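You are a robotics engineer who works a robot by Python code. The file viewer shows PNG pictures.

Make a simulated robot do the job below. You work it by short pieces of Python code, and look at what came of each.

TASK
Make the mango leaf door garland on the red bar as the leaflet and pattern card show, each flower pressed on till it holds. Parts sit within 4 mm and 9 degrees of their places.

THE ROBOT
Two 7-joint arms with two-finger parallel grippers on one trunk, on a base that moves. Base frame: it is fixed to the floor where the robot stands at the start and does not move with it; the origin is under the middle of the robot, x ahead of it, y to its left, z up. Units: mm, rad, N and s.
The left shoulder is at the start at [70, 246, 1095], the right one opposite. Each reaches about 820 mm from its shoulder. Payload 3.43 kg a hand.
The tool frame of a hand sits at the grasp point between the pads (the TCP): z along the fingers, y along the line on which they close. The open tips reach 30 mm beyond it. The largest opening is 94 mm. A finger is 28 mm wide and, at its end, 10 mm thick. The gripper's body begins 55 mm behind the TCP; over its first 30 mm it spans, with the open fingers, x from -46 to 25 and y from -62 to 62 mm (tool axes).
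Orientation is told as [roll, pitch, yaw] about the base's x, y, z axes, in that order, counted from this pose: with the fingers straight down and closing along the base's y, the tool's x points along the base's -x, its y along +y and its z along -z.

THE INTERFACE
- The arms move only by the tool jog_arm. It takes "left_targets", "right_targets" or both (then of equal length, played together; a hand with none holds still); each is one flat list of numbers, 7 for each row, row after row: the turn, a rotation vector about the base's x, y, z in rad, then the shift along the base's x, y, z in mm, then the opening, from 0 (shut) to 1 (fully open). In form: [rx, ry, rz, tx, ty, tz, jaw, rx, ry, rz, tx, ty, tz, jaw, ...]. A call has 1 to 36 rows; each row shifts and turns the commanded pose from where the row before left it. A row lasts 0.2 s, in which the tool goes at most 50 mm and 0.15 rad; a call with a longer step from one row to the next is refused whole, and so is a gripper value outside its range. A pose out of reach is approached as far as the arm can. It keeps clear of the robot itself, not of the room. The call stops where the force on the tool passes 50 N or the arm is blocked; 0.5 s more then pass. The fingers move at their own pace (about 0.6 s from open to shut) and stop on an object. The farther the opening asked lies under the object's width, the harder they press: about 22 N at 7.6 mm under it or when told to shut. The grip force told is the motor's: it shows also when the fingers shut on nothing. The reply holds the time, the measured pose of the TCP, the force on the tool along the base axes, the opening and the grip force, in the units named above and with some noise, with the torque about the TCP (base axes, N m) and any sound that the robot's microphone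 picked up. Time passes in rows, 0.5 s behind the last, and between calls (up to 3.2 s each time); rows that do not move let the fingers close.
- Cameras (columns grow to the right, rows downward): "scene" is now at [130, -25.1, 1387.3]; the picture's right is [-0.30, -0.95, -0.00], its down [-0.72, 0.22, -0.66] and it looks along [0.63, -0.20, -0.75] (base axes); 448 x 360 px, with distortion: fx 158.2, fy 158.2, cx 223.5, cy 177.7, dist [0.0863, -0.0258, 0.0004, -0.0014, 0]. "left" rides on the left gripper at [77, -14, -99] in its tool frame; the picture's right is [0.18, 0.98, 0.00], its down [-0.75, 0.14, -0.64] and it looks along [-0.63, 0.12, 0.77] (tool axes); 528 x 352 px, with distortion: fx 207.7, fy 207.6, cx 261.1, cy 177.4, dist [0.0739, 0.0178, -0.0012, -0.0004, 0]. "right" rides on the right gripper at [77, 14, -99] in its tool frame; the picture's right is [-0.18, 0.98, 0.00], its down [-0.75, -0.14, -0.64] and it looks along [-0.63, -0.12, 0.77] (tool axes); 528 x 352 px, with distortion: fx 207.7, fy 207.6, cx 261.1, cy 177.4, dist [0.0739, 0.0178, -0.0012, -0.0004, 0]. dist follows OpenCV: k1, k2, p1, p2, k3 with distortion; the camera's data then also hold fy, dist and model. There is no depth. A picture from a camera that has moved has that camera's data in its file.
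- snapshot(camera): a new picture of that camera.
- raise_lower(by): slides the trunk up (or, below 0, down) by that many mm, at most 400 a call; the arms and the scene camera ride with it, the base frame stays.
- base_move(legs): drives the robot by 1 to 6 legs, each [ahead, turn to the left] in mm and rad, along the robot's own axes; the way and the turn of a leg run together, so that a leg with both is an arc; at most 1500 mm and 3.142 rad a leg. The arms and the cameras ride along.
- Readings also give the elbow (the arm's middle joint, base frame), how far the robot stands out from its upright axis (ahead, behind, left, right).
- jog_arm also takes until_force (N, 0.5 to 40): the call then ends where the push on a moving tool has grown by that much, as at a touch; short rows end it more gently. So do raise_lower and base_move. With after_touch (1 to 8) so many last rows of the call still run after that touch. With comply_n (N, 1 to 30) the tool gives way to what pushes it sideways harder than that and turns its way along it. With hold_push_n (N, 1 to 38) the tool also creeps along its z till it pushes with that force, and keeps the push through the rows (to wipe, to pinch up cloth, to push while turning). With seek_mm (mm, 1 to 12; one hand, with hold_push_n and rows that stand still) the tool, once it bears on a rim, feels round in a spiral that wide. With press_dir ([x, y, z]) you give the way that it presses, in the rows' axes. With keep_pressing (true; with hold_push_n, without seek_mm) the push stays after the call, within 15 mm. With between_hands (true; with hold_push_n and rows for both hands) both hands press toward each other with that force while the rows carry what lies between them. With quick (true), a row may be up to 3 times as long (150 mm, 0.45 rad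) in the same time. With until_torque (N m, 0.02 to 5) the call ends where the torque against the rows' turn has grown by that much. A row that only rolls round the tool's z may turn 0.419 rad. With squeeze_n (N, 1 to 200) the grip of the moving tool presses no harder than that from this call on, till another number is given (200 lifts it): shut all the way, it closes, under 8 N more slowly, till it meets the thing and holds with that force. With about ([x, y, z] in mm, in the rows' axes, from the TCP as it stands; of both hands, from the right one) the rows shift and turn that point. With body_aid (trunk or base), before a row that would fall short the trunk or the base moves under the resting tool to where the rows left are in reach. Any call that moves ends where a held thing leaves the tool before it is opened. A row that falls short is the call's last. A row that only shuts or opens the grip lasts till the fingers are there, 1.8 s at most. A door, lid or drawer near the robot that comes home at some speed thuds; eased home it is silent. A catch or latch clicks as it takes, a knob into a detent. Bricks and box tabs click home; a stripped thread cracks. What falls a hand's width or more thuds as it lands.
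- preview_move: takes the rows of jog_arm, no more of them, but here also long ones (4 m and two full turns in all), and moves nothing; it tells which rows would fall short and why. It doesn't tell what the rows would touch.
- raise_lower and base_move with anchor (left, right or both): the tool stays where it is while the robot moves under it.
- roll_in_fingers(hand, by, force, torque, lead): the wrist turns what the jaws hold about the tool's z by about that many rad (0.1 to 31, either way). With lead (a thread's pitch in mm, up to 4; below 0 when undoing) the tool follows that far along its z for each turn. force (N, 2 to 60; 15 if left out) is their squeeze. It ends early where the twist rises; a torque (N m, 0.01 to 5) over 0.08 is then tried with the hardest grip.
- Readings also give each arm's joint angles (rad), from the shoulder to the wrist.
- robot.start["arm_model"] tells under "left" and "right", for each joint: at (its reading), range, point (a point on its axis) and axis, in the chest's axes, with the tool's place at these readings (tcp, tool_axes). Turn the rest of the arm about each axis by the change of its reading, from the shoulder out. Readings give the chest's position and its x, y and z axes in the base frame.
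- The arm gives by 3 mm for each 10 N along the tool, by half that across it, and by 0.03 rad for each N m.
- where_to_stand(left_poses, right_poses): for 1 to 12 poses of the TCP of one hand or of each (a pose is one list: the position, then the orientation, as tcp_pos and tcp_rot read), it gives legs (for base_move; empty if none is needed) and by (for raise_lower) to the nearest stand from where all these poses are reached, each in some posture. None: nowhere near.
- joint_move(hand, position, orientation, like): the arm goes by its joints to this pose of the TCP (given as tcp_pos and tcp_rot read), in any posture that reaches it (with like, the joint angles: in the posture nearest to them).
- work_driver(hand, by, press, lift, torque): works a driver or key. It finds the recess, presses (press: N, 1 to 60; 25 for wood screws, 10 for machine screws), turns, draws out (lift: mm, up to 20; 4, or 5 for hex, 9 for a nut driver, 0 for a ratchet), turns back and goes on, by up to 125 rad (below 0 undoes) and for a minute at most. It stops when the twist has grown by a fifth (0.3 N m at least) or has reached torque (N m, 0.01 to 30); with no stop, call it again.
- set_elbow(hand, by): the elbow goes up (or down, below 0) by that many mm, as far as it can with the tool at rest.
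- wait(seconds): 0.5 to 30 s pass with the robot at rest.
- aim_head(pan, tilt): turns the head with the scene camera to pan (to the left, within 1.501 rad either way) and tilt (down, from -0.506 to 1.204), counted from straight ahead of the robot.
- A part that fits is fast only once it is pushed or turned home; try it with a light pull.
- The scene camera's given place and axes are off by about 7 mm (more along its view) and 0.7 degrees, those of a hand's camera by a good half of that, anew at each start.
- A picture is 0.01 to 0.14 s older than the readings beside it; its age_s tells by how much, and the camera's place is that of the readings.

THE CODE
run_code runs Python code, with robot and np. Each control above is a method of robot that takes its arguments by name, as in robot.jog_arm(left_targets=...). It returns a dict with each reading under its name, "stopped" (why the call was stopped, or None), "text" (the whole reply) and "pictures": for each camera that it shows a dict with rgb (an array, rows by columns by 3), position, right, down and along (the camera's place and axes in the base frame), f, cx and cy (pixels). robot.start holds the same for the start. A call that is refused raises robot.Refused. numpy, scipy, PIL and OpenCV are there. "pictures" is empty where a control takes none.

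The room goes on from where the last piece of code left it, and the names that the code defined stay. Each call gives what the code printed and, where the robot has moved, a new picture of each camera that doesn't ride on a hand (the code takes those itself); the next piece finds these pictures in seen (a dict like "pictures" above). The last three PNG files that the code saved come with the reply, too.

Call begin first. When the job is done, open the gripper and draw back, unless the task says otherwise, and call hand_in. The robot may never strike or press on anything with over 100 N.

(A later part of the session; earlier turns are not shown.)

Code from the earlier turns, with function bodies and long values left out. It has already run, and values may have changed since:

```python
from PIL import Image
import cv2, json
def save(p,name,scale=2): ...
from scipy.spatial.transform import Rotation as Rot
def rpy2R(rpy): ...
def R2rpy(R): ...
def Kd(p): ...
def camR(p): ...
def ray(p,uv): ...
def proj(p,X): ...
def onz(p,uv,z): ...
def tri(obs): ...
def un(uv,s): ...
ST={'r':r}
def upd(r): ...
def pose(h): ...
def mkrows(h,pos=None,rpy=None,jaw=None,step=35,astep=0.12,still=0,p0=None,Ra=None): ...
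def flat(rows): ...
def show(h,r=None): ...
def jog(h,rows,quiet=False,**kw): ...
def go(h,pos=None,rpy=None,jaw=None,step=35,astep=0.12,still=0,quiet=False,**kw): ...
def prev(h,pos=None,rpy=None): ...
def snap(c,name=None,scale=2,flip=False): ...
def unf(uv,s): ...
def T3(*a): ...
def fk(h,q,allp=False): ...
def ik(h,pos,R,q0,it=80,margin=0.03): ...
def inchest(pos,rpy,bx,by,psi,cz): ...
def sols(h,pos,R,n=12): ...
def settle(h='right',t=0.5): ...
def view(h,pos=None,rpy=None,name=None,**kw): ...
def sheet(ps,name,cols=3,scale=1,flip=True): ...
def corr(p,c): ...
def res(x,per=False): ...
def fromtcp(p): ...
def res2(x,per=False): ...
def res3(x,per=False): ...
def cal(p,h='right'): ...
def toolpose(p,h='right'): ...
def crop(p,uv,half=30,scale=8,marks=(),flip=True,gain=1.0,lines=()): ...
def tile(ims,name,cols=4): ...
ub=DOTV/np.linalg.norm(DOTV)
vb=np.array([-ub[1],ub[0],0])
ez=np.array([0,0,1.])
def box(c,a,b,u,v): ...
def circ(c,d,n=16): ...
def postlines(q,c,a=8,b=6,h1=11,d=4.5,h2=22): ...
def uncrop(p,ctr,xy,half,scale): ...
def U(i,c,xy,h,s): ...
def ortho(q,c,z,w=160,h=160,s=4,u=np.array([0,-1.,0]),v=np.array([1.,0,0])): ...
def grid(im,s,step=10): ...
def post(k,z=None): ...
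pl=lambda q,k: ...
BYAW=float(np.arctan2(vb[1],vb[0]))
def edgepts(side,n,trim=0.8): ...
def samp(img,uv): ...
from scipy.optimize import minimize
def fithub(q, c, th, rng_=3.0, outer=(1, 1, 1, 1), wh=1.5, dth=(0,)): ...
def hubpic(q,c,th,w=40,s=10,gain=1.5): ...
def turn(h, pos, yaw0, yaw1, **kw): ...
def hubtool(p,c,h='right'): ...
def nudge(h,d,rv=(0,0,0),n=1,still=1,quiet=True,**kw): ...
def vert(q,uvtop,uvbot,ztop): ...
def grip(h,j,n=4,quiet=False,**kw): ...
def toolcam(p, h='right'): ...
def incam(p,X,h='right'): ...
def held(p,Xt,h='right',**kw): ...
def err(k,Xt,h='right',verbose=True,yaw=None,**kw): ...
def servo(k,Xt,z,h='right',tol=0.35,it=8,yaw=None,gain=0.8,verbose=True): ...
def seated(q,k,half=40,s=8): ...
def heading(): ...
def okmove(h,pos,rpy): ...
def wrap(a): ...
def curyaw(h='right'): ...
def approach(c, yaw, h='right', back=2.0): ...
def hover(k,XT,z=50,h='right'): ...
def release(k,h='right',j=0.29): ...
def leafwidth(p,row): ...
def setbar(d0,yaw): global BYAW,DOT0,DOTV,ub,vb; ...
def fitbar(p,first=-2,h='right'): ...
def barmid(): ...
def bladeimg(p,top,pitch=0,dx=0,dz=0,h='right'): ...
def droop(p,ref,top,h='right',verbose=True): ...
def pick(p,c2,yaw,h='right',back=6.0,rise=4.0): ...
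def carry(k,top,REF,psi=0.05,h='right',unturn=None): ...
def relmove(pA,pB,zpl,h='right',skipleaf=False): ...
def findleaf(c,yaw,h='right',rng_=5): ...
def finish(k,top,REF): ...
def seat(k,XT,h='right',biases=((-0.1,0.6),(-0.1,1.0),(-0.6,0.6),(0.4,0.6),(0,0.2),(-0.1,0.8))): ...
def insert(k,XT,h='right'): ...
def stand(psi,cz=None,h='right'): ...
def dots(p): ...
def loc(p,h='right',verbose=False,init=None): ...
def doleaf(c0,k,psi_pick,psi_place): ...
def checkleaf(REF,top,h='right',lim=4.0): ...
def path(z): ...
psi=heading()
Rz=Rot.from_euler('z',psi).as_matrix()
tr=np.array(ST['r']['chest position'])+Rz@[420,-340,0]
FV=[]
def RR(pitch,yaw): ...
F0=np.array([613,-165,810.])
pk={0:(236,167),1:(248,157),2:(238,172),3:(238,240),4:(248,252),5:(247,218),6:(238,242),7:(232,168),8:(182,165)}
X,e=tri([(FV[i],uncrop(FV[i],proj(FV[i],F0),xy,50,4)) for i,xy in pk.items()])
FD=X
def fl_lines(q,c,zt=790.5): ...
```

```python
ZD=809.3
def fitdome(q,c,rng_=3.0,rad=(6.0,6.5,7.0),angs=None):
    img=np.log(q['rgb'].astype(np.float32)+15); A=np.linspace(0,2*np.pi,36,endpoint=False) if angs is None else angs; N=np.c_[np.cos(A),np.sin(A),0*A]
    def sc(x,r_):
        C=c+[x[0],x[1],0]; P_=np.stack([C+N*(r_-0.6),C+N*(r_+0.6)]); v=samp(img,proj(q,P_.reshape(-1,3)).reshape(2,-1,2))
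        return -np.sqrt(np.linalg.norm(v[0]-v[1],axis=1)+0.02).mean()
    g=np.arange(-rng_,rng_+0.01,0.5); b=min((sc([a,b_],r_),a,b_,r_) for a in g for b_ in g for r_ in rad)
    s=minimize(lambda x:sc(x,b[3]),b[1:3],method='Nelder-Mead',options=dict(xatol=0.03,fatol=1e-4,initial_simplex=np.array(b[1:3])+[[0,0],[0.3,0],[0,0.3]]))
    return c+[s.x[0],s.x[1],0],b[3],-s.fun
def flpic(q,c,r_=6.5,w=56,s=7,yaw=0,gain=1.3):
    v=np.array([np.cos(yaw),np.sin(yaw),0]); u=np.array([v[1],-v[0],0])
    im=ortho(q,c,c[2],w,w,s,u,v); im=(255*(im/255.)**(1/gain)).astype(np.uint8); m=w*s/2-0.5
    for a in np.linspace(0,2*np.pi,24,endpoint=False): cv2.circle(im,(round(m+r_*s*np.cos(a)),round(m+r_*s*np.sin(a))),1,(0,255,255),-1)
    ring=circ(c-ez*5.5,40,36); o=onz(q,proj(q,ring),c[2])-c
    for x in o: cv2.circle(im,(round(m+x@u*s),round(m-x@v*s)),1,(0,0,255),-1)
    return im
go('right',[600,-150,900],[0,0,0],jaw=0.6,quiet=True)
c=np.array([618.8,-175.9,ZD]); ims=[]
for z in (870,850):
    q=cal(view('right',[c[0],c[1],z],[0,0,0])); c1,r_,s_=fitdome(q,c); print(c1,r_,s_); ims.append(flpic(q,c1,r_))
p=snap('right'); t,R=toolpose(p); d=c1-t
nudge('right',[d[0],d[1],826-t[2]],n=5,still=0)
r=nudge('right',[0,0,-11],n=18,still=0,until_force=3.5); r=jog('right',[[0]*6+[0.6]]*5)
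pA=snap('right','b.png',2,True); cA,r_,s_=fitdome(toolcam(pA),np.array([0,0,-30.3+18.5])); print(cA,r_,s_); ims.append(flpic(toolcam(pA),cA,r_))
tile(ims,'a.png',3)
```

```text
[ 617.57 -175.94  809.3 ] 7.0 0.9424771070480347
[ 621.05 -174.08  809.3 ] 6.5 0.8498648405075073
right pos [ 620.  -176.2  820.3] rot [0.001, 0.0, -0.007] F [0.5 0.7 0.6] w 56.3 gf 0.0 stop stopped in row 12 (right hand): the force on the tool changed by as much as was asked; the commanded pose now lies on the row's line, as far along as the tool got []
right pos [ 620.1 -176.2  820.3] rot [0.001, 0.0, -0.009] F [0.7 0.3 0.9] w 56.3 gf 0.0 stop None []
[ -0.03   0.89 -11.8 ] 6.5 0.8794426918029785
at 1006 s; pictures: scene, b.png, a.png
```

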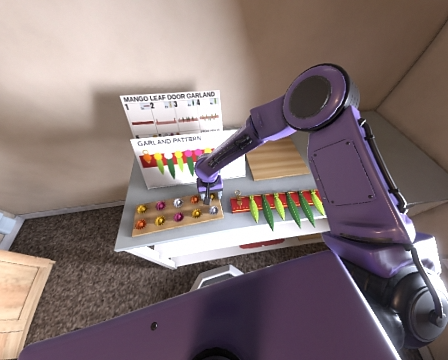

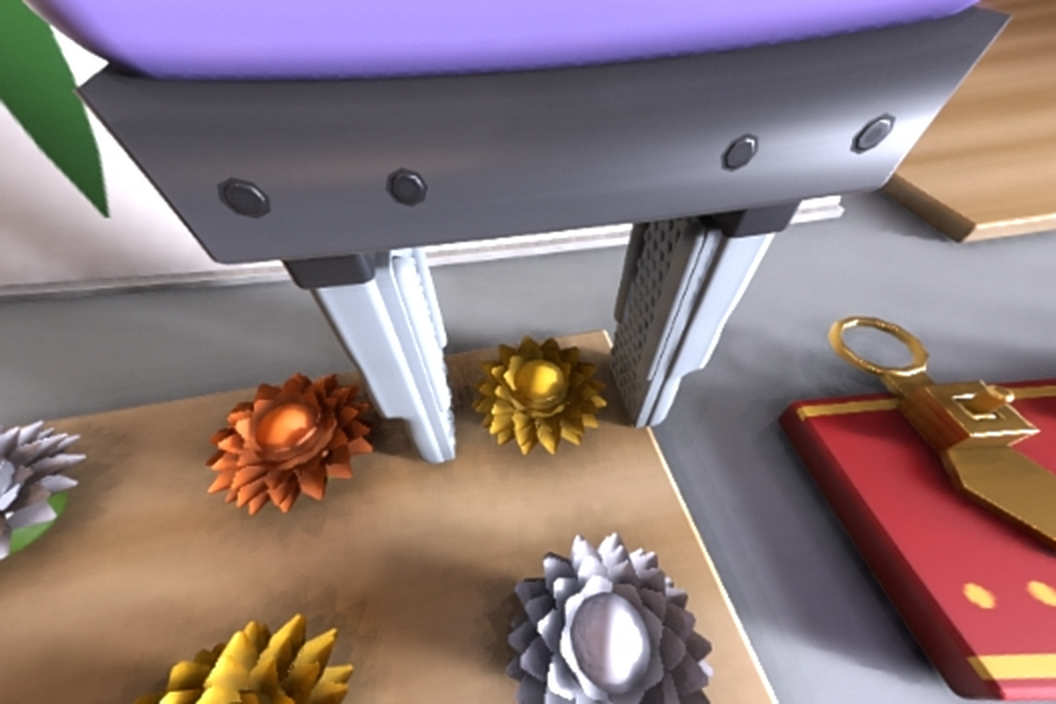

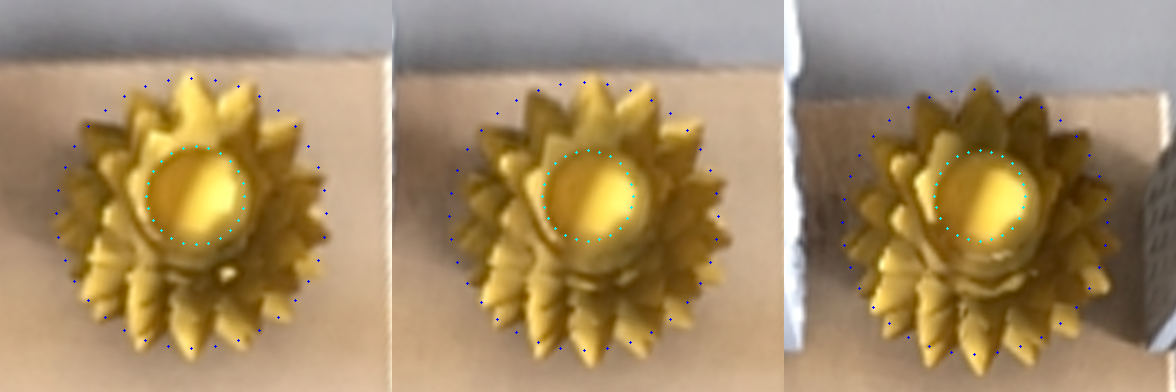

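```python
nudge('right',[0,0.6,4.3],still=1); pB=snap('right'); x,n,m=relmove(pA,pB,-20); print('rel',x,n,m)
for j in (0.5,0.44): grip('right',j,2)
grip('right',0.0,4); pC=snap('right'); x2,n,m=relmove(pB,pC,-24,skipleaf=True); print('rel2',x2,n,m)
nudge('right',[0,0,25],n=4,quiet=False); p=snap('right','b.png',2,True)
zt=-11.8-x[2]-x2[2]; ims=[]
for pp in (pC,p):
    cC,r_,s_=fitdome(toolcam(pp),np.array([0,0,zt]),rad=(6.5,)); print(cC,s_); ims.append(flpic(toolcam(pp),cC,r_,s=10))
tile(ims,'a.png',2)
```

```text
rel [-1.05  0.3   4.19 -0.24 -2.24  0.16] 104 119
right pos [ 620.7 -176.4  825. ] rot [0.001, 0.0, -0.009] F [-0.4  0.2  0.7] w 46.5 gf 0.1 stop None []
right pos [ 620.7 -176.2  825. ] rot [0.001, 0.0, -0.009] F [-0.2 -1.2  0.4] w 41.7 gf 0.3 stop None []
right pos [ 620.4 -175.9  824.5] rot [0.001, 0.0, -0.009] F [-0.6 -1.1  0.1] w 40.1 gf 20.8 stop None []
rel2 [ 0.65 -0.13  0.32 -0.68  1.32 -0.33] 118 120
right pos [ 619.2 -174.8  850.6] rot [0.001, -0.002, -0.007] F [-0.6  0.4  0.6] w 40.1 gf 20.5 stop None []
[  0.21   0.58 -16.31] 0.805152177810669
[  0.17   0.62 -16.31] 0.7635624408721924
at 1016 s; pictures: scene, b.png, a.png
```

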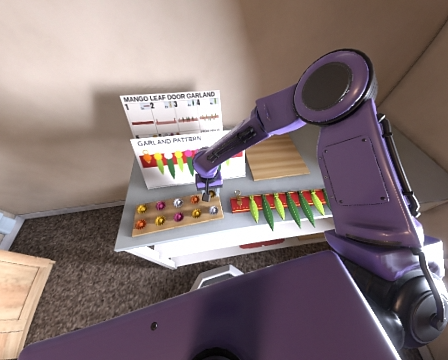

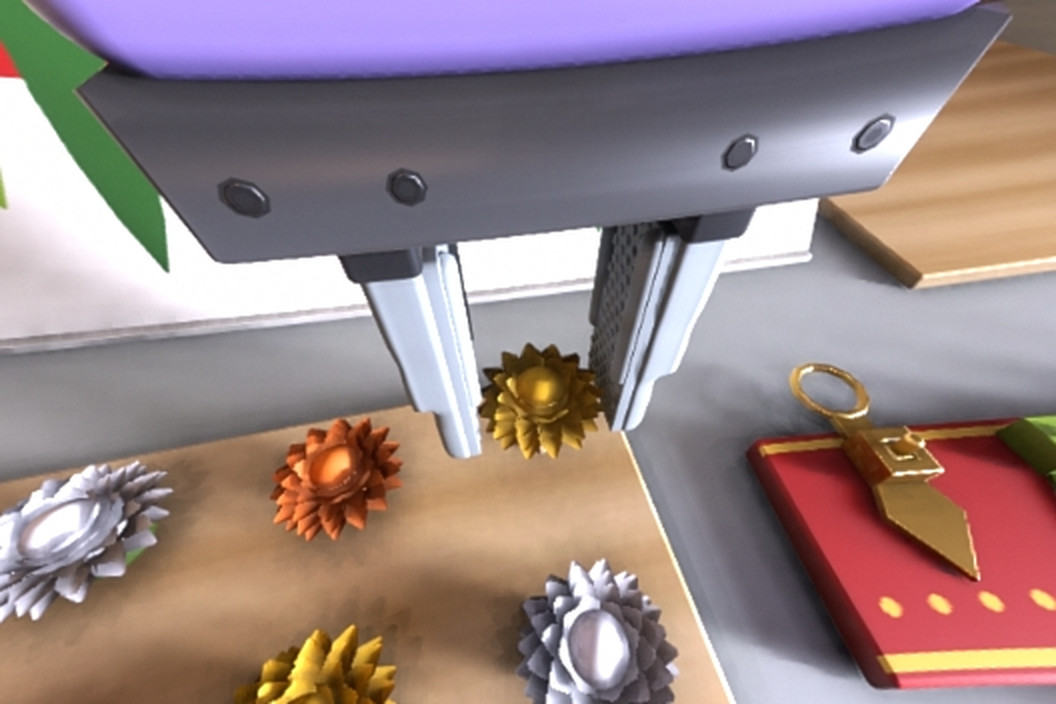

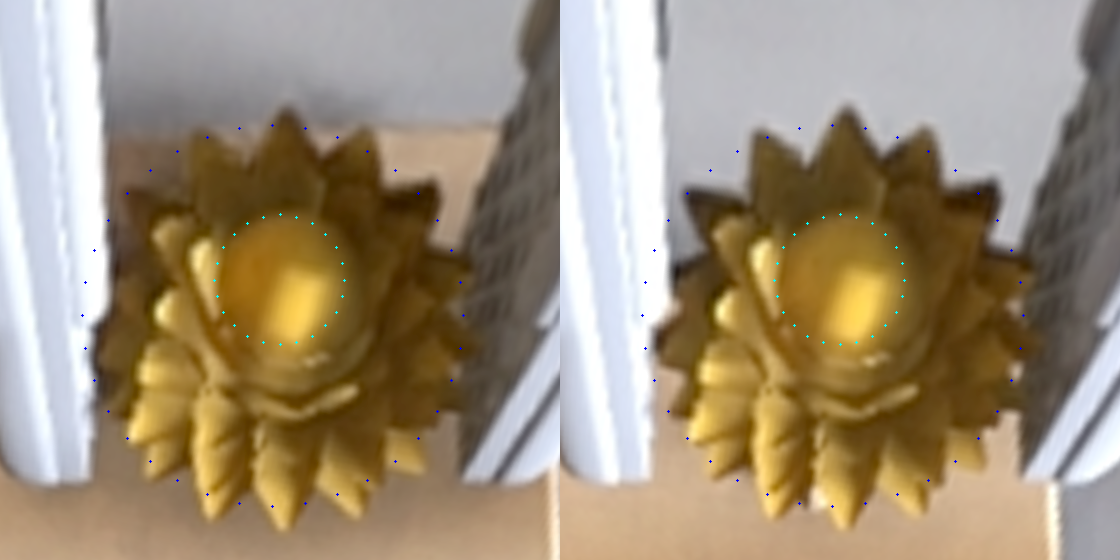

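```python
XF=np.array([-0.2,-0.65,-34.8]); FREF=p; k=1; h='right'
def fhover(k,XF,yaw=None,z=50):
    yaw=BYAW if yaw is None else yaw
    tgt=post(k)-Rot.from_euler('z',yaw).apply(XF)
    p0=pose(h)[0]; go(h,[p0[0],p0[1],895],quiet=True,step=25)
    go(h,[tgt[0],tgt[1],900],[0,0,yaw],quiet=True,step=25); go(h,tgt+ez*z,[0,0,yaw],step=20,still=2); print(ST['r'][h+'_joint angles'])
fhover(k,XF)
d,a,q=servo(k,XF,24,tol=0.45,gain=0.6)
p=snap('right'); cC,r_,s_=fitdome(toolcam(p),np.array([0,0,zt]),rad=(6.5,)); print(cC,s_); ims=[flpic(toolcam(p),cC,r_,s=8)]
r=nudge('right',[-0.5*d[0],-0.5*d[1],10-d[2]],n=24,still=0,until_force=4,quiet=False); r=settle(); d,a,q=err(k,XF); print(r['right_mean force'])
p=snap('right','b.png',2,True); cC,r_,s_=fitdome(toolcam(p),np.array([0,0,zt]),rad=(6.5,)); print(cC,s_); ims.append(flpic(toolcam(p),cC,r_,s=8)); tile(ims,'a.png',2)
```

```text
right pos [ 588.1 -348.3  879.3] rot [0.004, -0.001, -0.067] F [ 0.4 -0.1 -0.5] w 40.1 gf 20.9 stop None []
[2.513, 0.527, 0.3, 2.197, -0.859, -0.806, 1.253]
  off u,v,z [ 0.65  0.53 52.02] ang(mrad) [ 6.  0. -3.] n 9 fit [ 0.3 -0.3  0.1  0. ] F [0.4, -0.1, -0.5]
  off u,v,z [-0.28  1.56 23.77] ang(mrad) [ 6.  1. -2.] n 8 fit [ 1.5 -1.   0.7  0.8] F [1.0, -0.3, 0.0]
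  off u,v,z [-0.28  1.54 24.5 ] ang(mrad) [ 6. -0. -3.] n 8 fit [ 0.9 -0.9 -0.2 -0.2] F [-0.3, -0.4, -0.7]
  off u,v,z [-0.37  0.56 23.54] ang(mrad) [ 6.  0. -3.] n 8 fit [ 0.2 -0.3 -0.4  0. ] F [-0.4, -0.6, 0.0]
  off u,v,z [-0.53 -0.27 23.28] ang(mrad) [ 6.  2. -3.] n 8 fit [ 1.5 -0.4  0.1 -1.1] F [0.2, 0.2, -0.6]
  off u,v,z [-0.53 -0.3  23.33] ang(mrad) [ 6.  2. -3.] n 8 fit [ 1.3 -0.4  0.1 -1.2] F [1.1, 0.0, -0.6]
  off u,v,z [ 0.22 -0.33 24.21] ang(mrad) [ 6.  0. -3.] n 8 fit [ 1.3 -0.3 -0.5  0.7] F [-0.9, -0.3, -0.8]
[  0.28   0.66 -16.31] 0.8122727274894714
right pos [ 587.  -347.7  845.7] rot [0.004, 0.0, -0.067] F [ 1.1  0.6 -0.4] w 40.1 gf 20.6 stop stopped in row 15 (right hand): the force on the tool changed by as much as was asked; the commanded pose now lies on the row's line, as far along as the tool got []
  off u,v,z [-0.06 -0.07 17.84] ang(mrad) [ 6.  0. -3.] n 8 fit [-0.1 -0.5  0.2  0.7] F [1.3, -0.1, 0.8]
[1.0, -0.07, 0.43]
[  0.28   0.62 -16.31] 0.816643238067627
at 1028 s; pictures: scene, b.png, a.png
```

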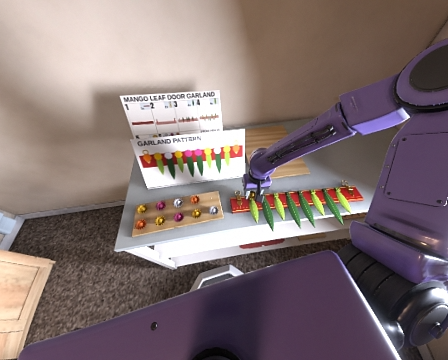

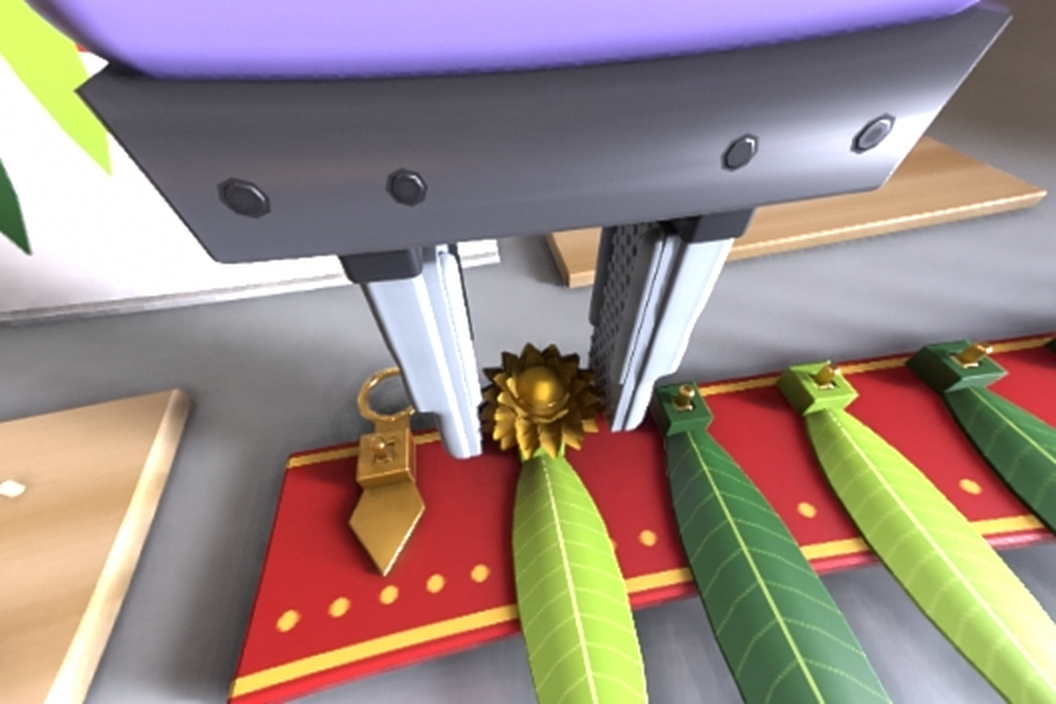

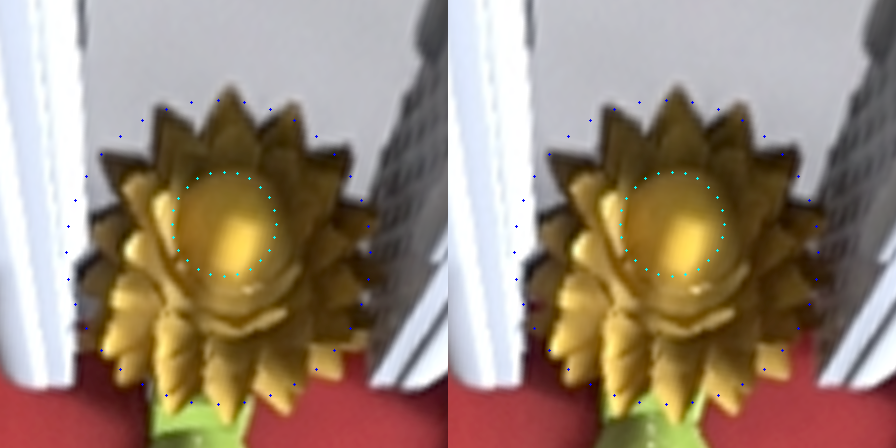

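```python
def pressstep(dz=1.0):
    F=np.array(ST['r']['right_mean force']); r=nudge('right',[0.1*F[0],0.1*F[1],-dz],n=2,still=4)
    d,a,q=err(k,XF,verbose=False); snd=[l for l in r['text'].split('\n') if any(w in l.lower() for w in ('sound','click','hear','microphone'))]
    print('  u,v,z',np.array([d@ub,d@vb,d[2]]),'F',r['right_mean force'],'w',r['right_grip_width'],snd,r['stopped']); return d,np.array(r['right_mean force'])
for i in range(7):
    d,F=pressstep(1.0)
    if F[2]>12 or d[2]<10.5: break
p=snap('right'); cC,r_,s_=fitdome(toolcam(p),np.array([0,0,zt]),rad=(6.5,)); print(cC,s_); tile([flpic(toolcam(p),cC,r_,s=8)],'a.png',1)
```

```text
u,v,z [ 0.59  0.06 18.  ] F [0.63, 1.09, 0.61] w 40.1 [] None
  u,v,z [-0.31  0.36 16.81] F [0.78, -0.51, 0.88] w 40.1 [] None
  u,v,z [-0.72  0.71 15.58] F [0.02, -1.98, 0.42] w 40.1 [] None
  u,v,z [-0.65  0.81 14.57] F [-0.08, -0.65, 0.19] w 40.1 [] None
  u,v,z [-0.53  0.57 12.63] F [0.26, -1.12, 0.29] w 40.1 [] None
  u,v,z [-0.54  0.64 12.62] F [-0.1, -0.5, -0.18] w 40.1 [] None
  u,v,z [-0.58  0.74 11.49] F [0.23, -0.34, -0.26] w 40.1 [] None
[  0.34   0.62 -16.31] 0.8133084774017334
at 1037 s; pictures: scene, a.png
```

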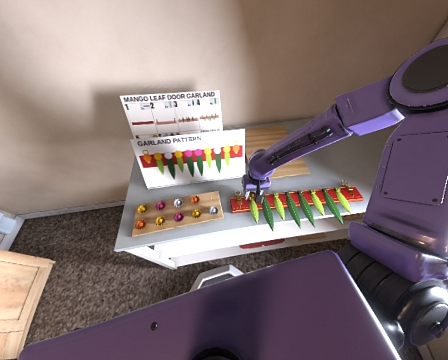

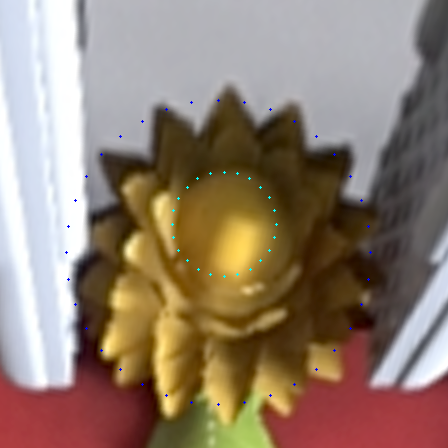

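```python
for i in range(9):
    d,F=pressstep(1.0)
    if F[2]>17: break
print(ST['r']['text'])
p=snap('right'); cC,r_,s_=fitdome(toolcam(p),np.array([0,0,zt]),rad=(6.5,)); print(cC,s_); tile([flpic(toolcam(p),cC,r_,s=8)],'a.png',1)
```

```text
u,v,z [-0.15  0.86 11.64] F [2.08, -0.36, 3.69] w 40.1 ['heard: snap'] None
  u,v,z [-0.14  0.87 11.62] F [0.11, 0.46, 7.56] w 40.1 [] None
  u,v,z [-0.15  0.88 11.62] F [0.05, 0.54, 7.64] w 40.1 [] None
  u,v,z [-0.17  0.89 11.62] F [1.87, -2.99, 10.82] w 40.1 [] None
  u,v,z [-0.14  0.9  11.62] F [1.8, -1.38, 13.24] w 40.1 [] None
  u,v,z [-0.14  0.9  11.61] F [0.15, -0.76, 15.52] w 40.1 [] None
  u,v,z [-0.14  0.92 11.58] F [1.62, -2.06, 20.89] w 40.1 [] None
time: 1045.8
left_tcp_pos: [464.7, 267.7, 1118.9]
left_tcp_rot: [-0.004, 0.011, 0.072]
left_force: [-0.1, -0.5, 0.2]
left_mean force: [-0.11, -0.07, -0.18]
left_moment: [0.02, 0.04, 0.01]
left_grip_width: 93.9
left_grip_force: 0.1
left_joint angles: [1.557, 1.649, 2.166, 2.142, 0.072, -2.854, 1.864]
left_elbow: [196.4, 384.3, 1148.1]
right_tcp_pos: [589.0, -346.2, 840.0]
right_tcp_rot: [0.004, -0.006, -0.065]
right_force: [1.5, -1.8, 20.2]
right_mean force: [1.62, -2.06, 20.89]
right_moment: [-0.01, 0.01, -0.03]
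right_grip_width: 40.1
right_grip_force: 20.7
right_joint angles: [2.389, 0.464, 0.281, 2.159, -0.976, -0.672, 1.286]
right_elbow: [467.7, -504.1, 1302.4]
right joints allow a turn about the tool's z of: [3.316, -4.538]
trunk travel left (down, up): [-709.0, 131.0]
robot x, y, heading: [170.0, -157.5, 0.075]
stands out: [460.0, 272.0, 604.0, 439.0]
chest position: [166.9, -156.8, 1128.6]
chest axes: [[0.9969, 0.0785, 0.0015], [-0.0785, 0.9969, -0.0007], [-0.0015, 0.0006, 1.0]]
head pan, tilt: [-0.25, 0.951]
[  0.2    0.64 -16.31] 0.8410587906837463
at 1046 s; pictures: scene, a.png
```

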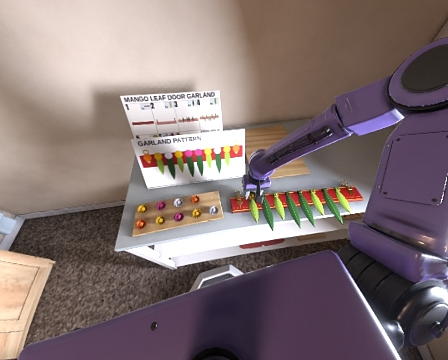

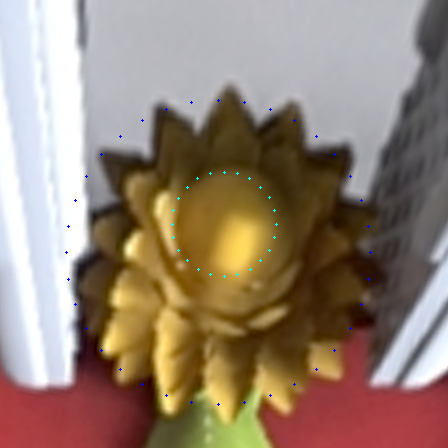

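```python
d,F=pressstep(-5.0)
for i in range(6):
    d,F=pressstep(-0.8)
    if F[2]<-1.6 or d[2]>13: break
pressstep(0.6)
def frelease(k,j=0.5):
    grip(h,j,3,quiet=True); nudge(h,[0,0,25],n=5,still=0); nudge(h,[0,0,25],n=2); settle()
    p=snap(h,'b.png',2,True); q=loc(p,h,verbose=True)
    if q is None: q=cal(p)
    c,r_,s_=fitdome(q,post(k)+ez*29.5,rng_=1.5,rad=(6.5,)); print('dome off',(c-post(k))@ub,(c-post(k))@vb); return flpic(q,post(k)+ez*29.5)
im=frelease(k); tile([im],'a.png',1)
```

```text
u,v,z [-0.14  0.89 11.57] F [-0.08, 0.68, 7.04] w 40.1 [] None
  u,v,z [-0.14  0.88 11.57] F [1.91, 0.63, 4.12] w 40.1 [] None
  u,v,z [-0.13  0.86 11.58] F [0.41, 1.67, 2.56] w 40.1 [] None
  u,v,z [-0.12  0.85 11.57] F [0.48, 2.4, -0.07] w 40.1 [] None
  u,v,z [-0.11  0.84 11.57] F [0.86, 2.6, 0.12] w 40.1 [] None
  u,v,z [-0.12  0.84 11.56] F [0.58, 2.43, 0.22] w 40.1 [] None
  u,v,z [-0.12  0.82 11.65] F [-0.07, -0.69, -3.81] w 40.1 [] None
  u,v,z [-0.13  0.82 11.65] F [-0.38, -1.52, -3.39] w 40.1 [] None
loc [-0.27 -0.63 -0.29  2.72 -0.1   0.03] 9 9 0.11
dome off -1.1436592290187275 1.2965481812753967
at 1060 s; pictures: scene, b.png, a.png
```

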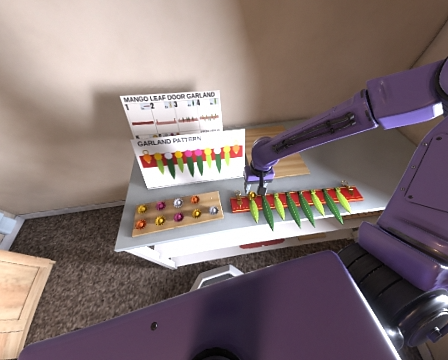

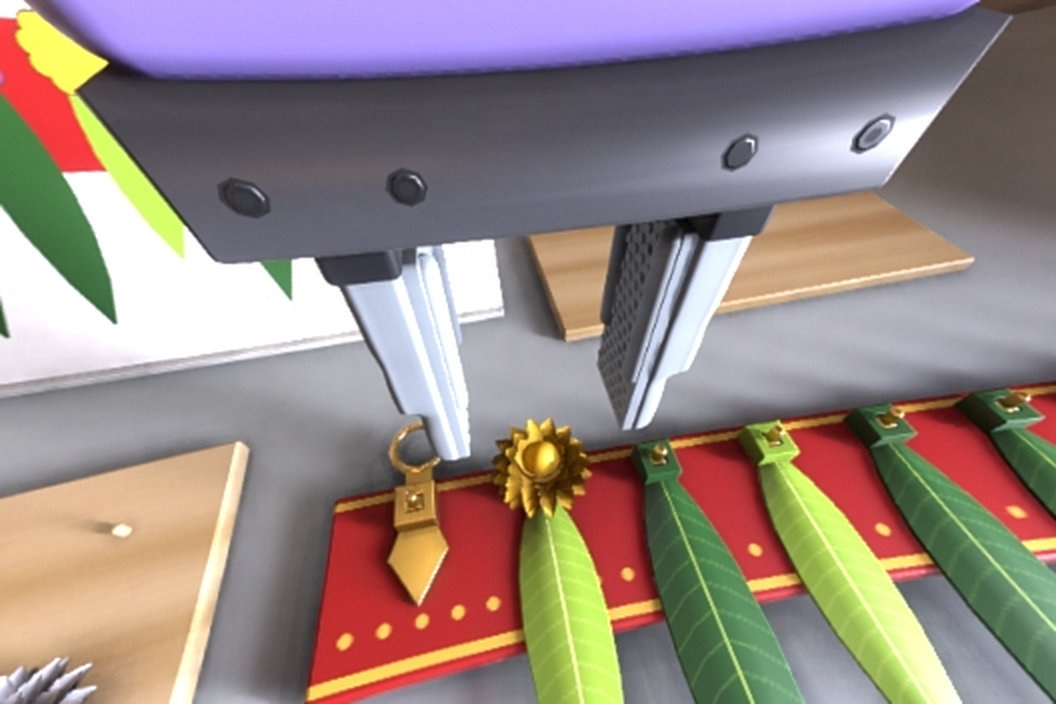

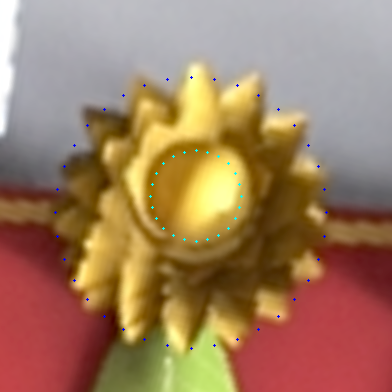

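```python
go('right',[600,-250,930],[0,0,0],quiet=True)
q=cal(view('right',[640,-40,940],[0,0,0],jaw=1.0)); print(ST['r']['right_joint angles'])
C0=np.array([585,-45,0]); im=ortho(q,C0,ZD,400,160,3.8); tile([grid(im,3.8,10)],'a.png',1)
```

```text
[2.192, -0.183, 0.834, 1.353, -0.307, -1.251, 1.457]
at 1064 s; pictures: scene, a.png
```

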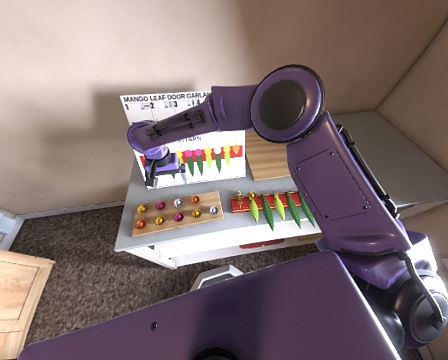

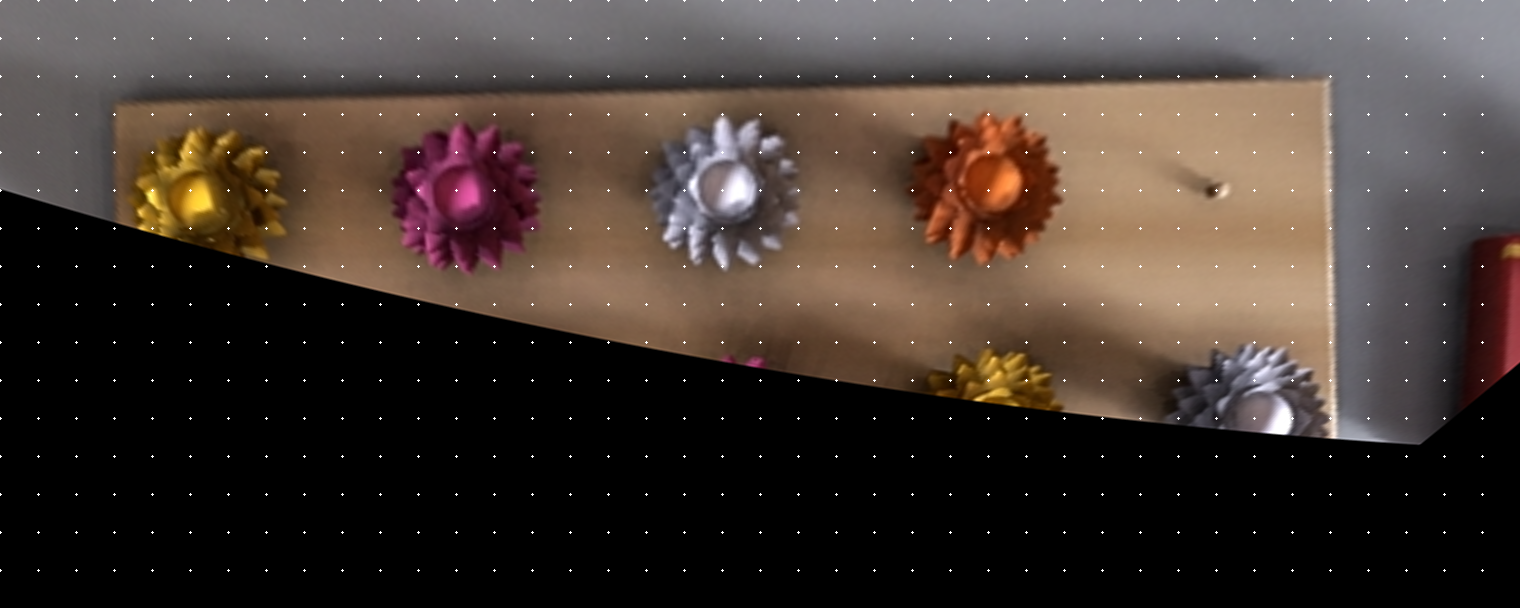

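```python
print(pose('right'))
```

```text
(array([642.7, -39.9, 945. ]), array([[-1., -0.,  0.],
       [-0.,  1.,  0.],
       [-0.,  0., -1.]]))
at 1064 s; pictures: none, as the robot has not moved
```

```python
h='right'
def flook(c,z=865,name='a.png',yaw=0,rng_=4):
    c=np.array([c[0],c[1],ZD])
    p=view(h,[c[0],c[1],z],[0,0,yaw],name,jaw=0.6)
    c1,r_,s_=fitdome(cal(p),c,rng_=rng_,rad=(6.5,)); print('dome',c1,r_,round(s_,3))
    return c1,p
go(h,[612,103,920],[0,0,0],jaw=0.6,quiet=True)
c1,p=flook([612,103])
Image.fromarray(flpic(cal(p),c1)).save('b.png')
```

```text
dome [614.53 103.56 809.3 ] 6.5 0.889
at 1068 s; pictures: scene, a.png, b.png
```

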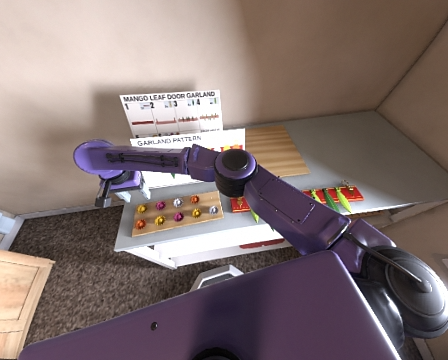

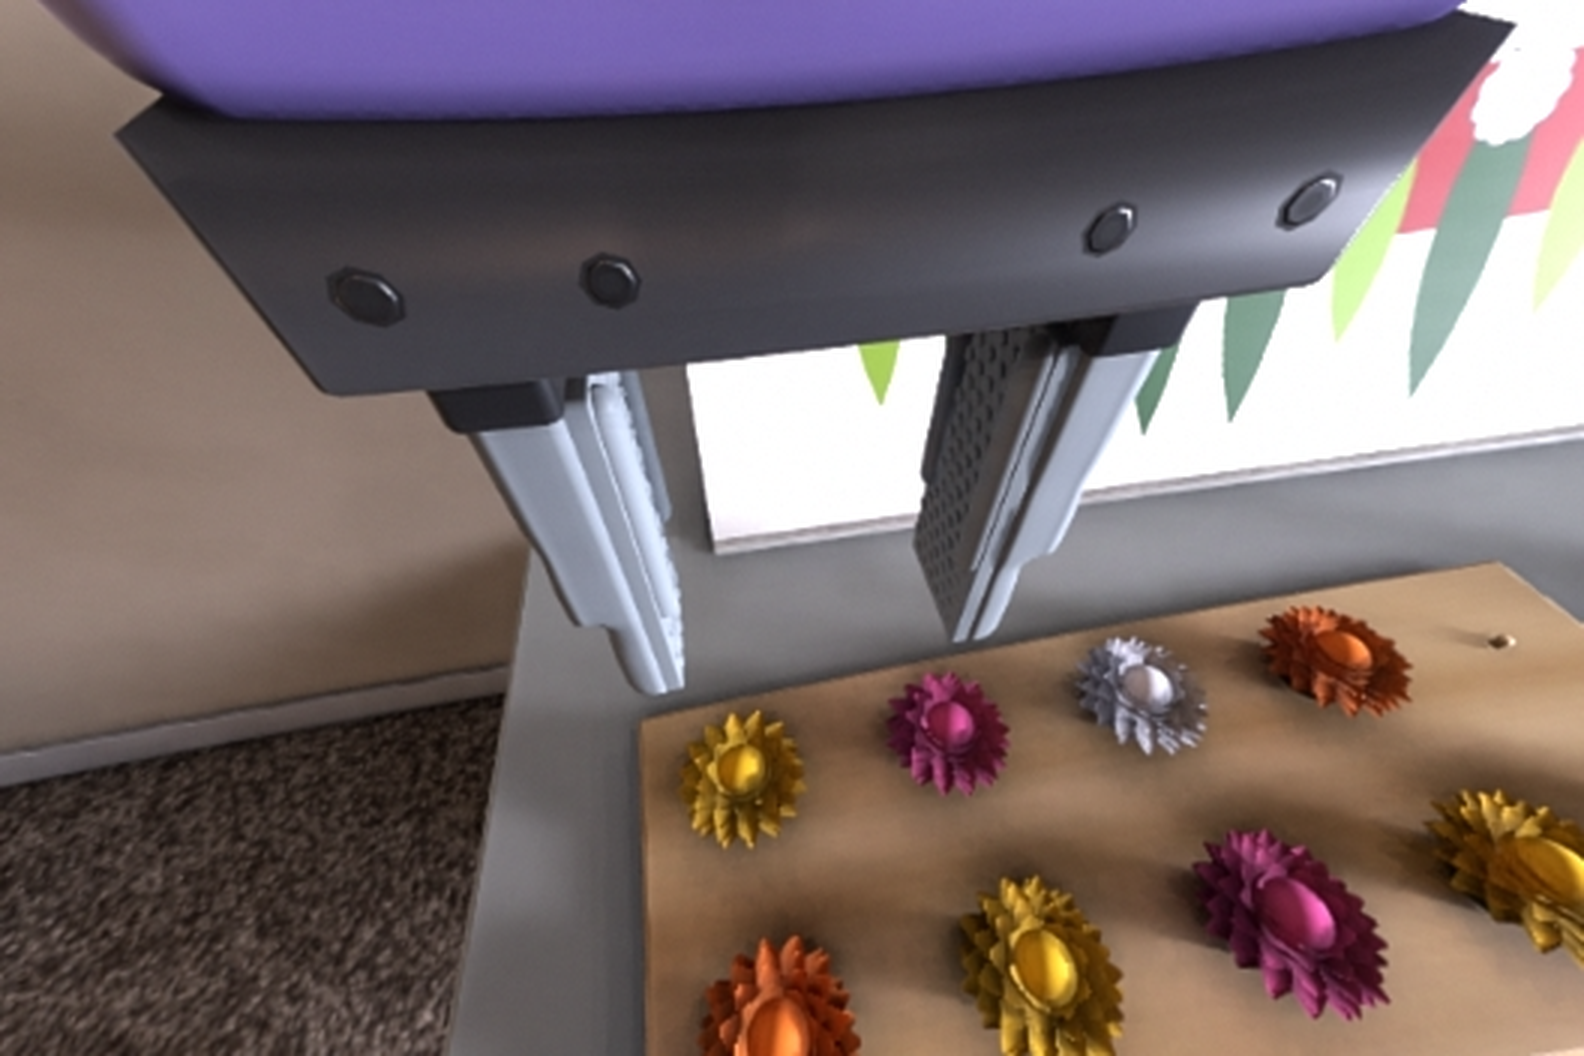

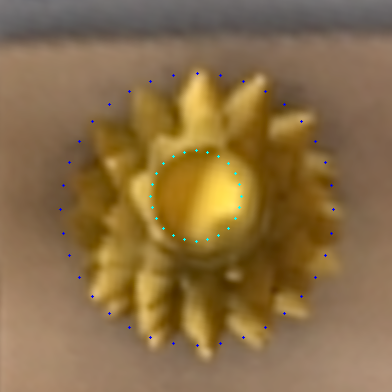

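```python
def fdown(c1,yaw=0):
    go(h,[c1[0],c1[1],845],[0,0,yaw],quiet=True,step=12,still=1); settle()
    p=snap(h); c,r_,s_=fitdome(cal(p),c1,rng_=2.5,rad=(6.5,)); t=pose(h)[0]
    nudge(h,[c[0]-t[0],c[1]-t[1],826-t[2]],n=3,still=1)
    r=nudge(h,[0,0,-11],n=18,still=0,until_force=3.5); settle()
    pA=snap(h); cA,r_,s_=fitdome(toolcam(pA),np.array([0,0,-11.8]),rad=(6.5,))
    print('touch',r['stopped'],pose(h)[0],ST['r']['right_force'],'dome in hand',cA,round(s_,2))
    return pA,cA
pA,cA=fdown(c1)
Image.fromarray(flpic(toolcam(pA),cA)).save('b.png')
```

```text
touch None [617.1  80.3 903.7] [0.0, -0.4, -0.1] dome in hand [  4.72  -1.55 -11.8 ] 0.31
at 1074 s; pictures: scene, b.png
```

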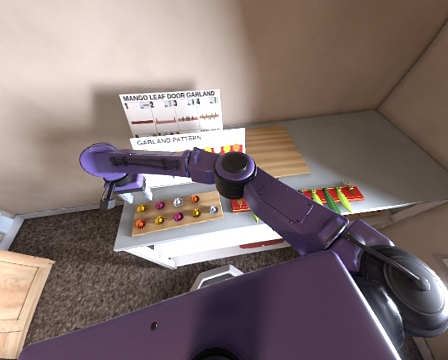

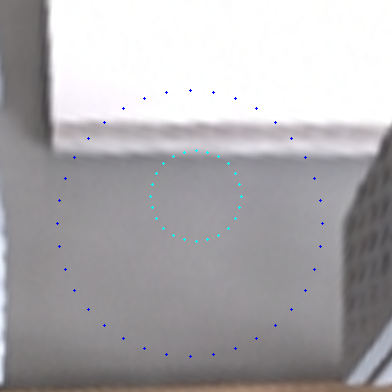

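```python
print(ST['r']['text'])
r=robot.preview_move(right_targets=[0,0,0,-2,23,-85,0.6]); print(r['text'])
```

```text
time: 1074.1
left_tcp_pos: [466.4, 268.9, 1118.8]
left_tcp_rot: [-0.004, 0.013, 0.072]
left_force: [0.2, -0.4, 0.2]
left_mean force: [-0.01, 0.24, -0.1]
left_moment: [-0.02, 0.0, 0.01]
left_grip_width: 93.9
left_grip_force: 0.0
left_joint angles: [1.452, 1.646, 2.279, 2.133, 0.105, -2.88, 1.89]
left_elbow: [199.8, 385.4, 1144.4]
right_tcp_pos: [617.1, 80.3, 903.7]
right_tcp_rot: [0.004, -0.007, -0.007]
right_force: [0.0, -0.4, -0.1]
right_mean force: [0.1, 0.23, -0.5]
right_moment: [0.03, 0.03, -0.01]
right_grip_width: 56.0
right_grip_force: 0.2
right_joint angles: [1.508, -0.408, 1.548, 0.813, -1.031, -1.852, 1.895]
right_elbow: [498.6, -235.7, 1108.0]
trunk travel left (down, up): [-705.0, 135.0]
robot x, y, heading: [169.9, -157.5, 0.075]
stands out: [520.0, 272.0, 604.0, 317.0]
chest position: [169.4, -158.1, 1124.6]
chest axes: [[0.9969, 0.0785, -0.0001], [-0.0785, 0.9969, -0.0003], [0.0001, 0.0003, 1.0]]
head pan, tilt: [-0.25, 0.951]
right hand would fall short: row 1 (row 1: joint 2 at its end (1 is at the shoulder); short by 87.0 mm and 0.0 rad; no clear posture reaches the last pose from here; it does with the base 100.0 mm ahead and 0.0 to the left and the trunk moved by -150.0; it does with the tool turned by [0.192, -0.192, 0.0] rad about the base axes; with body_aid the robot looks for a place from which the rows are in reach)
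at 1074 s; pictures: scene
```

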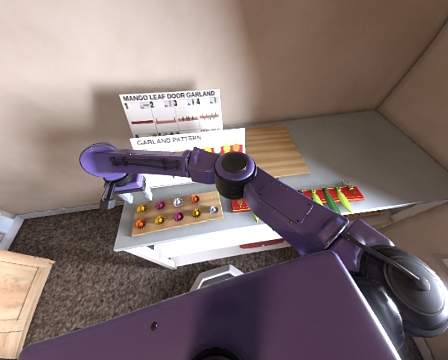

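```python
FL={'yB':(614.5,103.5),'mB':(614,34),'wB':(615.5,-36),'oB':(617,-106.5),'oF':(550,102),'yF1':(551.5,32),'mF':(553,-38),'yF2':(554.5,-107),'wF':(556,-176.5)}
t=pose(h)[0]
for n_,c in FL.items():
    r=robot.preview_move(right_targets=[0,0,0,c[0]-t[0],c[1]-t[1],0,0.6,0,0,0,0,0,818-t[2],0.6]); print(n_,r['text'][:260])
print(robot.where_to_stand(right_poses=[[614,103,818,0,0,0],[550,102,818,0,0,0],[614,103,900,0,0,0]])['text'])
```

```text
yB right hand would fall short: row 1, 2 (row 1: joint 2 at its end (1 is at the shoulder); short by 24.0 mm and 0.0 rad; no clear posture reaches the last pose from here; it does with the base 100.0 mm ahead and 0.0 to the left and the trunk moved by -150.0; it 
mB every row is in reach
wB every row is in reach
oB every row is in reach
oF right hand would fall short: row 1, 2 (row 1: joint 2 at its end (1 is at the shoulder); short by 35.0 mm and 0.0 rad; no clear posture reaches the last pose from here; it does with the base 100.0 mm ahead and 0.0 to the left and the trunk moved by -150.0; it 
yF1 every row is in reach
mF every row is in reach
yF2 every row is in reach
wF every row is in reach
legs: [[0.0, 0.524]]
by: 0.0
at 1074 s; pictures: scene
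```

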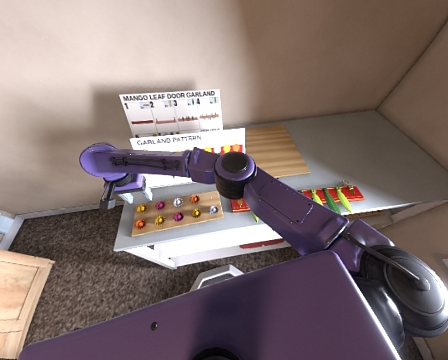

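```python
go(h,[600,20,930],[0,0,0],quiet=True)
stand(0.38)
t=pose(h)[0]
for n_,c in FL.items():
    r=robot.preview_move(right_targets=[0,0,0,c[0]-t[0],c[1]-t[1],0,0.6,0,0,0,0,0,815-t[2],0.6]); print(n_,r['text'][:120])
for k in range(10):
    c=post(k); r=robot.preview_move(right_targets=[0,0,0,c[0]-t[0],c[1]-t[1],900-t[2],0.6,0,0,0,0,0,825-900,0.6]); print(k,r['text'][:120])
print(ST['r']['text'])
```

```text
base None [166.6, -156.9, 0.374] [167.7, -157.0, 1127.1] []
right pos [600.5  20.6 929.9] rot [0.003, 0.004, 0.0] F [-0.9 -0.1 -0.6] w 56.0 gf 0.0 stop None []
0.38 [1.606, 0.325, 1.513, 1.641, -0.958, -1.838, 2.271] [615.5, -314.4, 1134.4]
yB every row is in reach
mB every row is in reach
wB every row is in reach
oB every row is in reach
oF every row is in reach
yF1 every row is in reach
mF every row is in reach
yF2 every row is in reach
wF every row is in reach
0 every row is in reach
1 every row is in reach
2 every row is in reach
3 every row is in reach
4 every row is in reach
5 every row is in reach
6 every row is in reach
7 every row is in reach
8 every row is in reach
9 every row is in reach
time: 1078.7
left_tcp_pos: [327.9, 335.9, 1118.9]
left_tcp_rot: [-0.006, 0.014, 0.372]
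left_force: [-0.7, 0.5, -0.4]
left_moment: [-0.01, -0.02, 0.0]
left_grip_width: 93.9
left_grip_force: 0.0
left_joint angles: [1.463, 1.651, 2.262, 2.138, 0.07, -2.843, 1.854]
left_elbow: [35.8, 365.6, 1147.5]
right_tcp_pos: [600.5, 20.6, 929.9]
right_tcp_rot: [0.003, 0.004, 0.0]
right_force: [-0.9, -0.1, -0.6]
right_moment: [-0.04, 0.0, -0.03]
right_grip_width: 56.0
right_grip_force: 0.0
right_joint angles: [1.606, 0.325, 1.513, 1.641, -0.958, -1.838, 2.271]
right_elbow: [615.5, -314.4, 1134.4]
trunk travel left (down, up): [-707.0, 133.0]
robot x, y, heading: [166.6, -156.9, 0.374]
stands out: [523.0, 272.0, 604.0, 370.0]
chest position: [167.7, -157.0, 1127.1]
chest axes: [[0.9299, 0.3679, 0.0], [-0.3679, 0.9299, -0.0002], [0.0, 0.0002, 1.0]]
head pan, tilt: [-0.25, 0.951]
at 1079 s; pictures: scene
```

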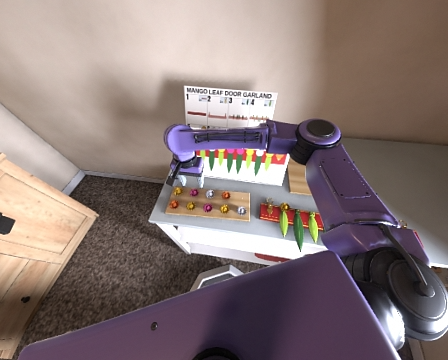

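```python
c1,p=flook([614,103],z=865)
print(pose(h)[0])
pA,cA=fdown(c1)
Image.fromarray(flpic(toolcam(pA),cA)).save('b.png'); p=snap(h,'a.png',2,True)
```

```text
dome [614.7 105.3 809.3] 6.5 0.873
[614.6 104.  863.9]
right pos [613.1 102.  819.9] rot [0.001, 0.001, 0.0] F [0.1 0.2 0.5] w 56.0 gf 0.3 stop stopped in row 15 (right hand): the force on the tool changed by as much as was asked; the commanded pose now lies on the row's line, as far along as the tool got []
touch stopped in row 15 (right hand): the force on the tool changed by as much as was asked; the commanded pose now lies on the row's line, as far along as the tool got [613.1 102.  819.9] [-0.3, -0.2, -0.2] dome in hand [  0.98   1.25 -11.8 ] 0.81
at 1087 s; pictures: scene, b.png, a.png
```

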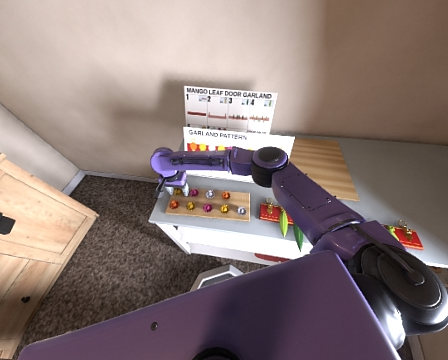

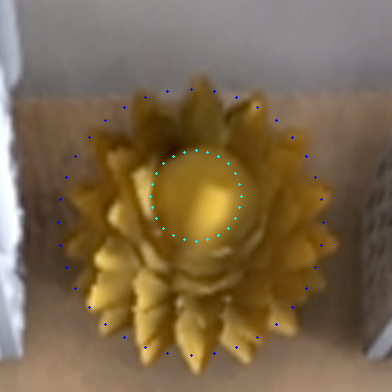

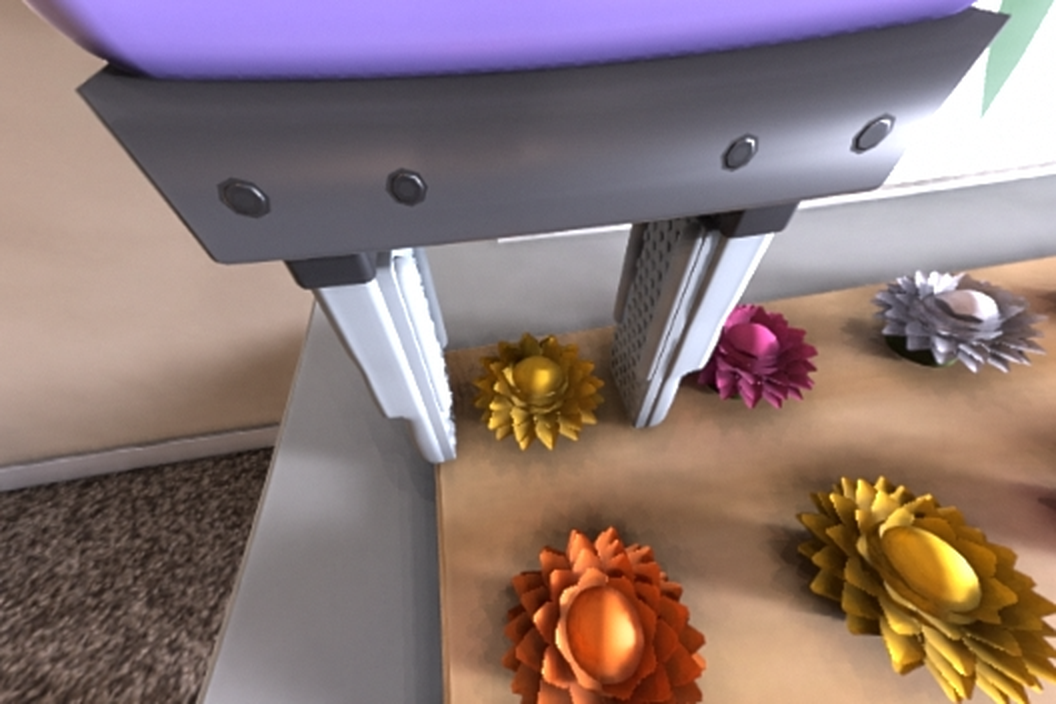

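```python
def fgrip(pA,cA,rise=4.3):
    nudge(h,[cA[0]-1.1,cA[1]+0.6,rise],n=2,still=2); settle()
    pB=snap(h); x,n1,n2=relmove(pA,pB,-25); print('rise',x,n1,n2)
    cB,r_,s_=fitdome(toolcam(pB),np.array([0,0,-11.8-x[2]]),rad=(6.5,)); print('before grip',cB)
    grip(h,0.5,2,quiet=True); grip(h,0.44,3,quiet=True); r=grip(h,0.0,4)
    pC=snap(h); x2,n1,n2=relmove(pA,pC,-25); print('rise after grip',x2,n1,n2)
    r=nudge(h,[0,0,12],n=4,still=0,until_force=8); r=nudge(h,[0,0,18],n=3,still=2); settle(); show(h)
    zt=-11.8-x2[2]
    p=snap(h,'a.png',2,True); c,r_,s_=fitdome(toolcam(p),np.array([0,0,zt]),rad=(6.5,)); print('in hand',c,round(s_,2))
    Image.fromarray(flpic(toolcam(p),c)).save('b.png')
    return np.array([c[0]-1.1,-0.8,zt-18.5]),c
XF,cH=fgrip(pA,cA); print(XF)
```

```text
rise [  0.66   1.5    0.97 -18.67  16.58  -1.55] 68 120
before grip [ -0.73   0.16 -12.77]
right pos [613.3 105.5 822.8] rot [-0.001, 0.001, 0.0] F [ 0.3 -1.4  0.2] w 40.5 gf 19.5 stop None []
rise after grip [  0.73   1.67   0.87 -20.59  18.32  -1.6 ] 68 120
right pos [614.9 104.4 854.7] rot [-0.001, 0.001, 0.0] F [ 0.  -1.1  0.5] w 40.5 gf 19.5 stop None []
in hand [ -0.62   0.74 -12.67] 0.7
[ -1.72  -0.8  -31.17]
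at 1094 s; pictures: scene, a.png, b.png
```

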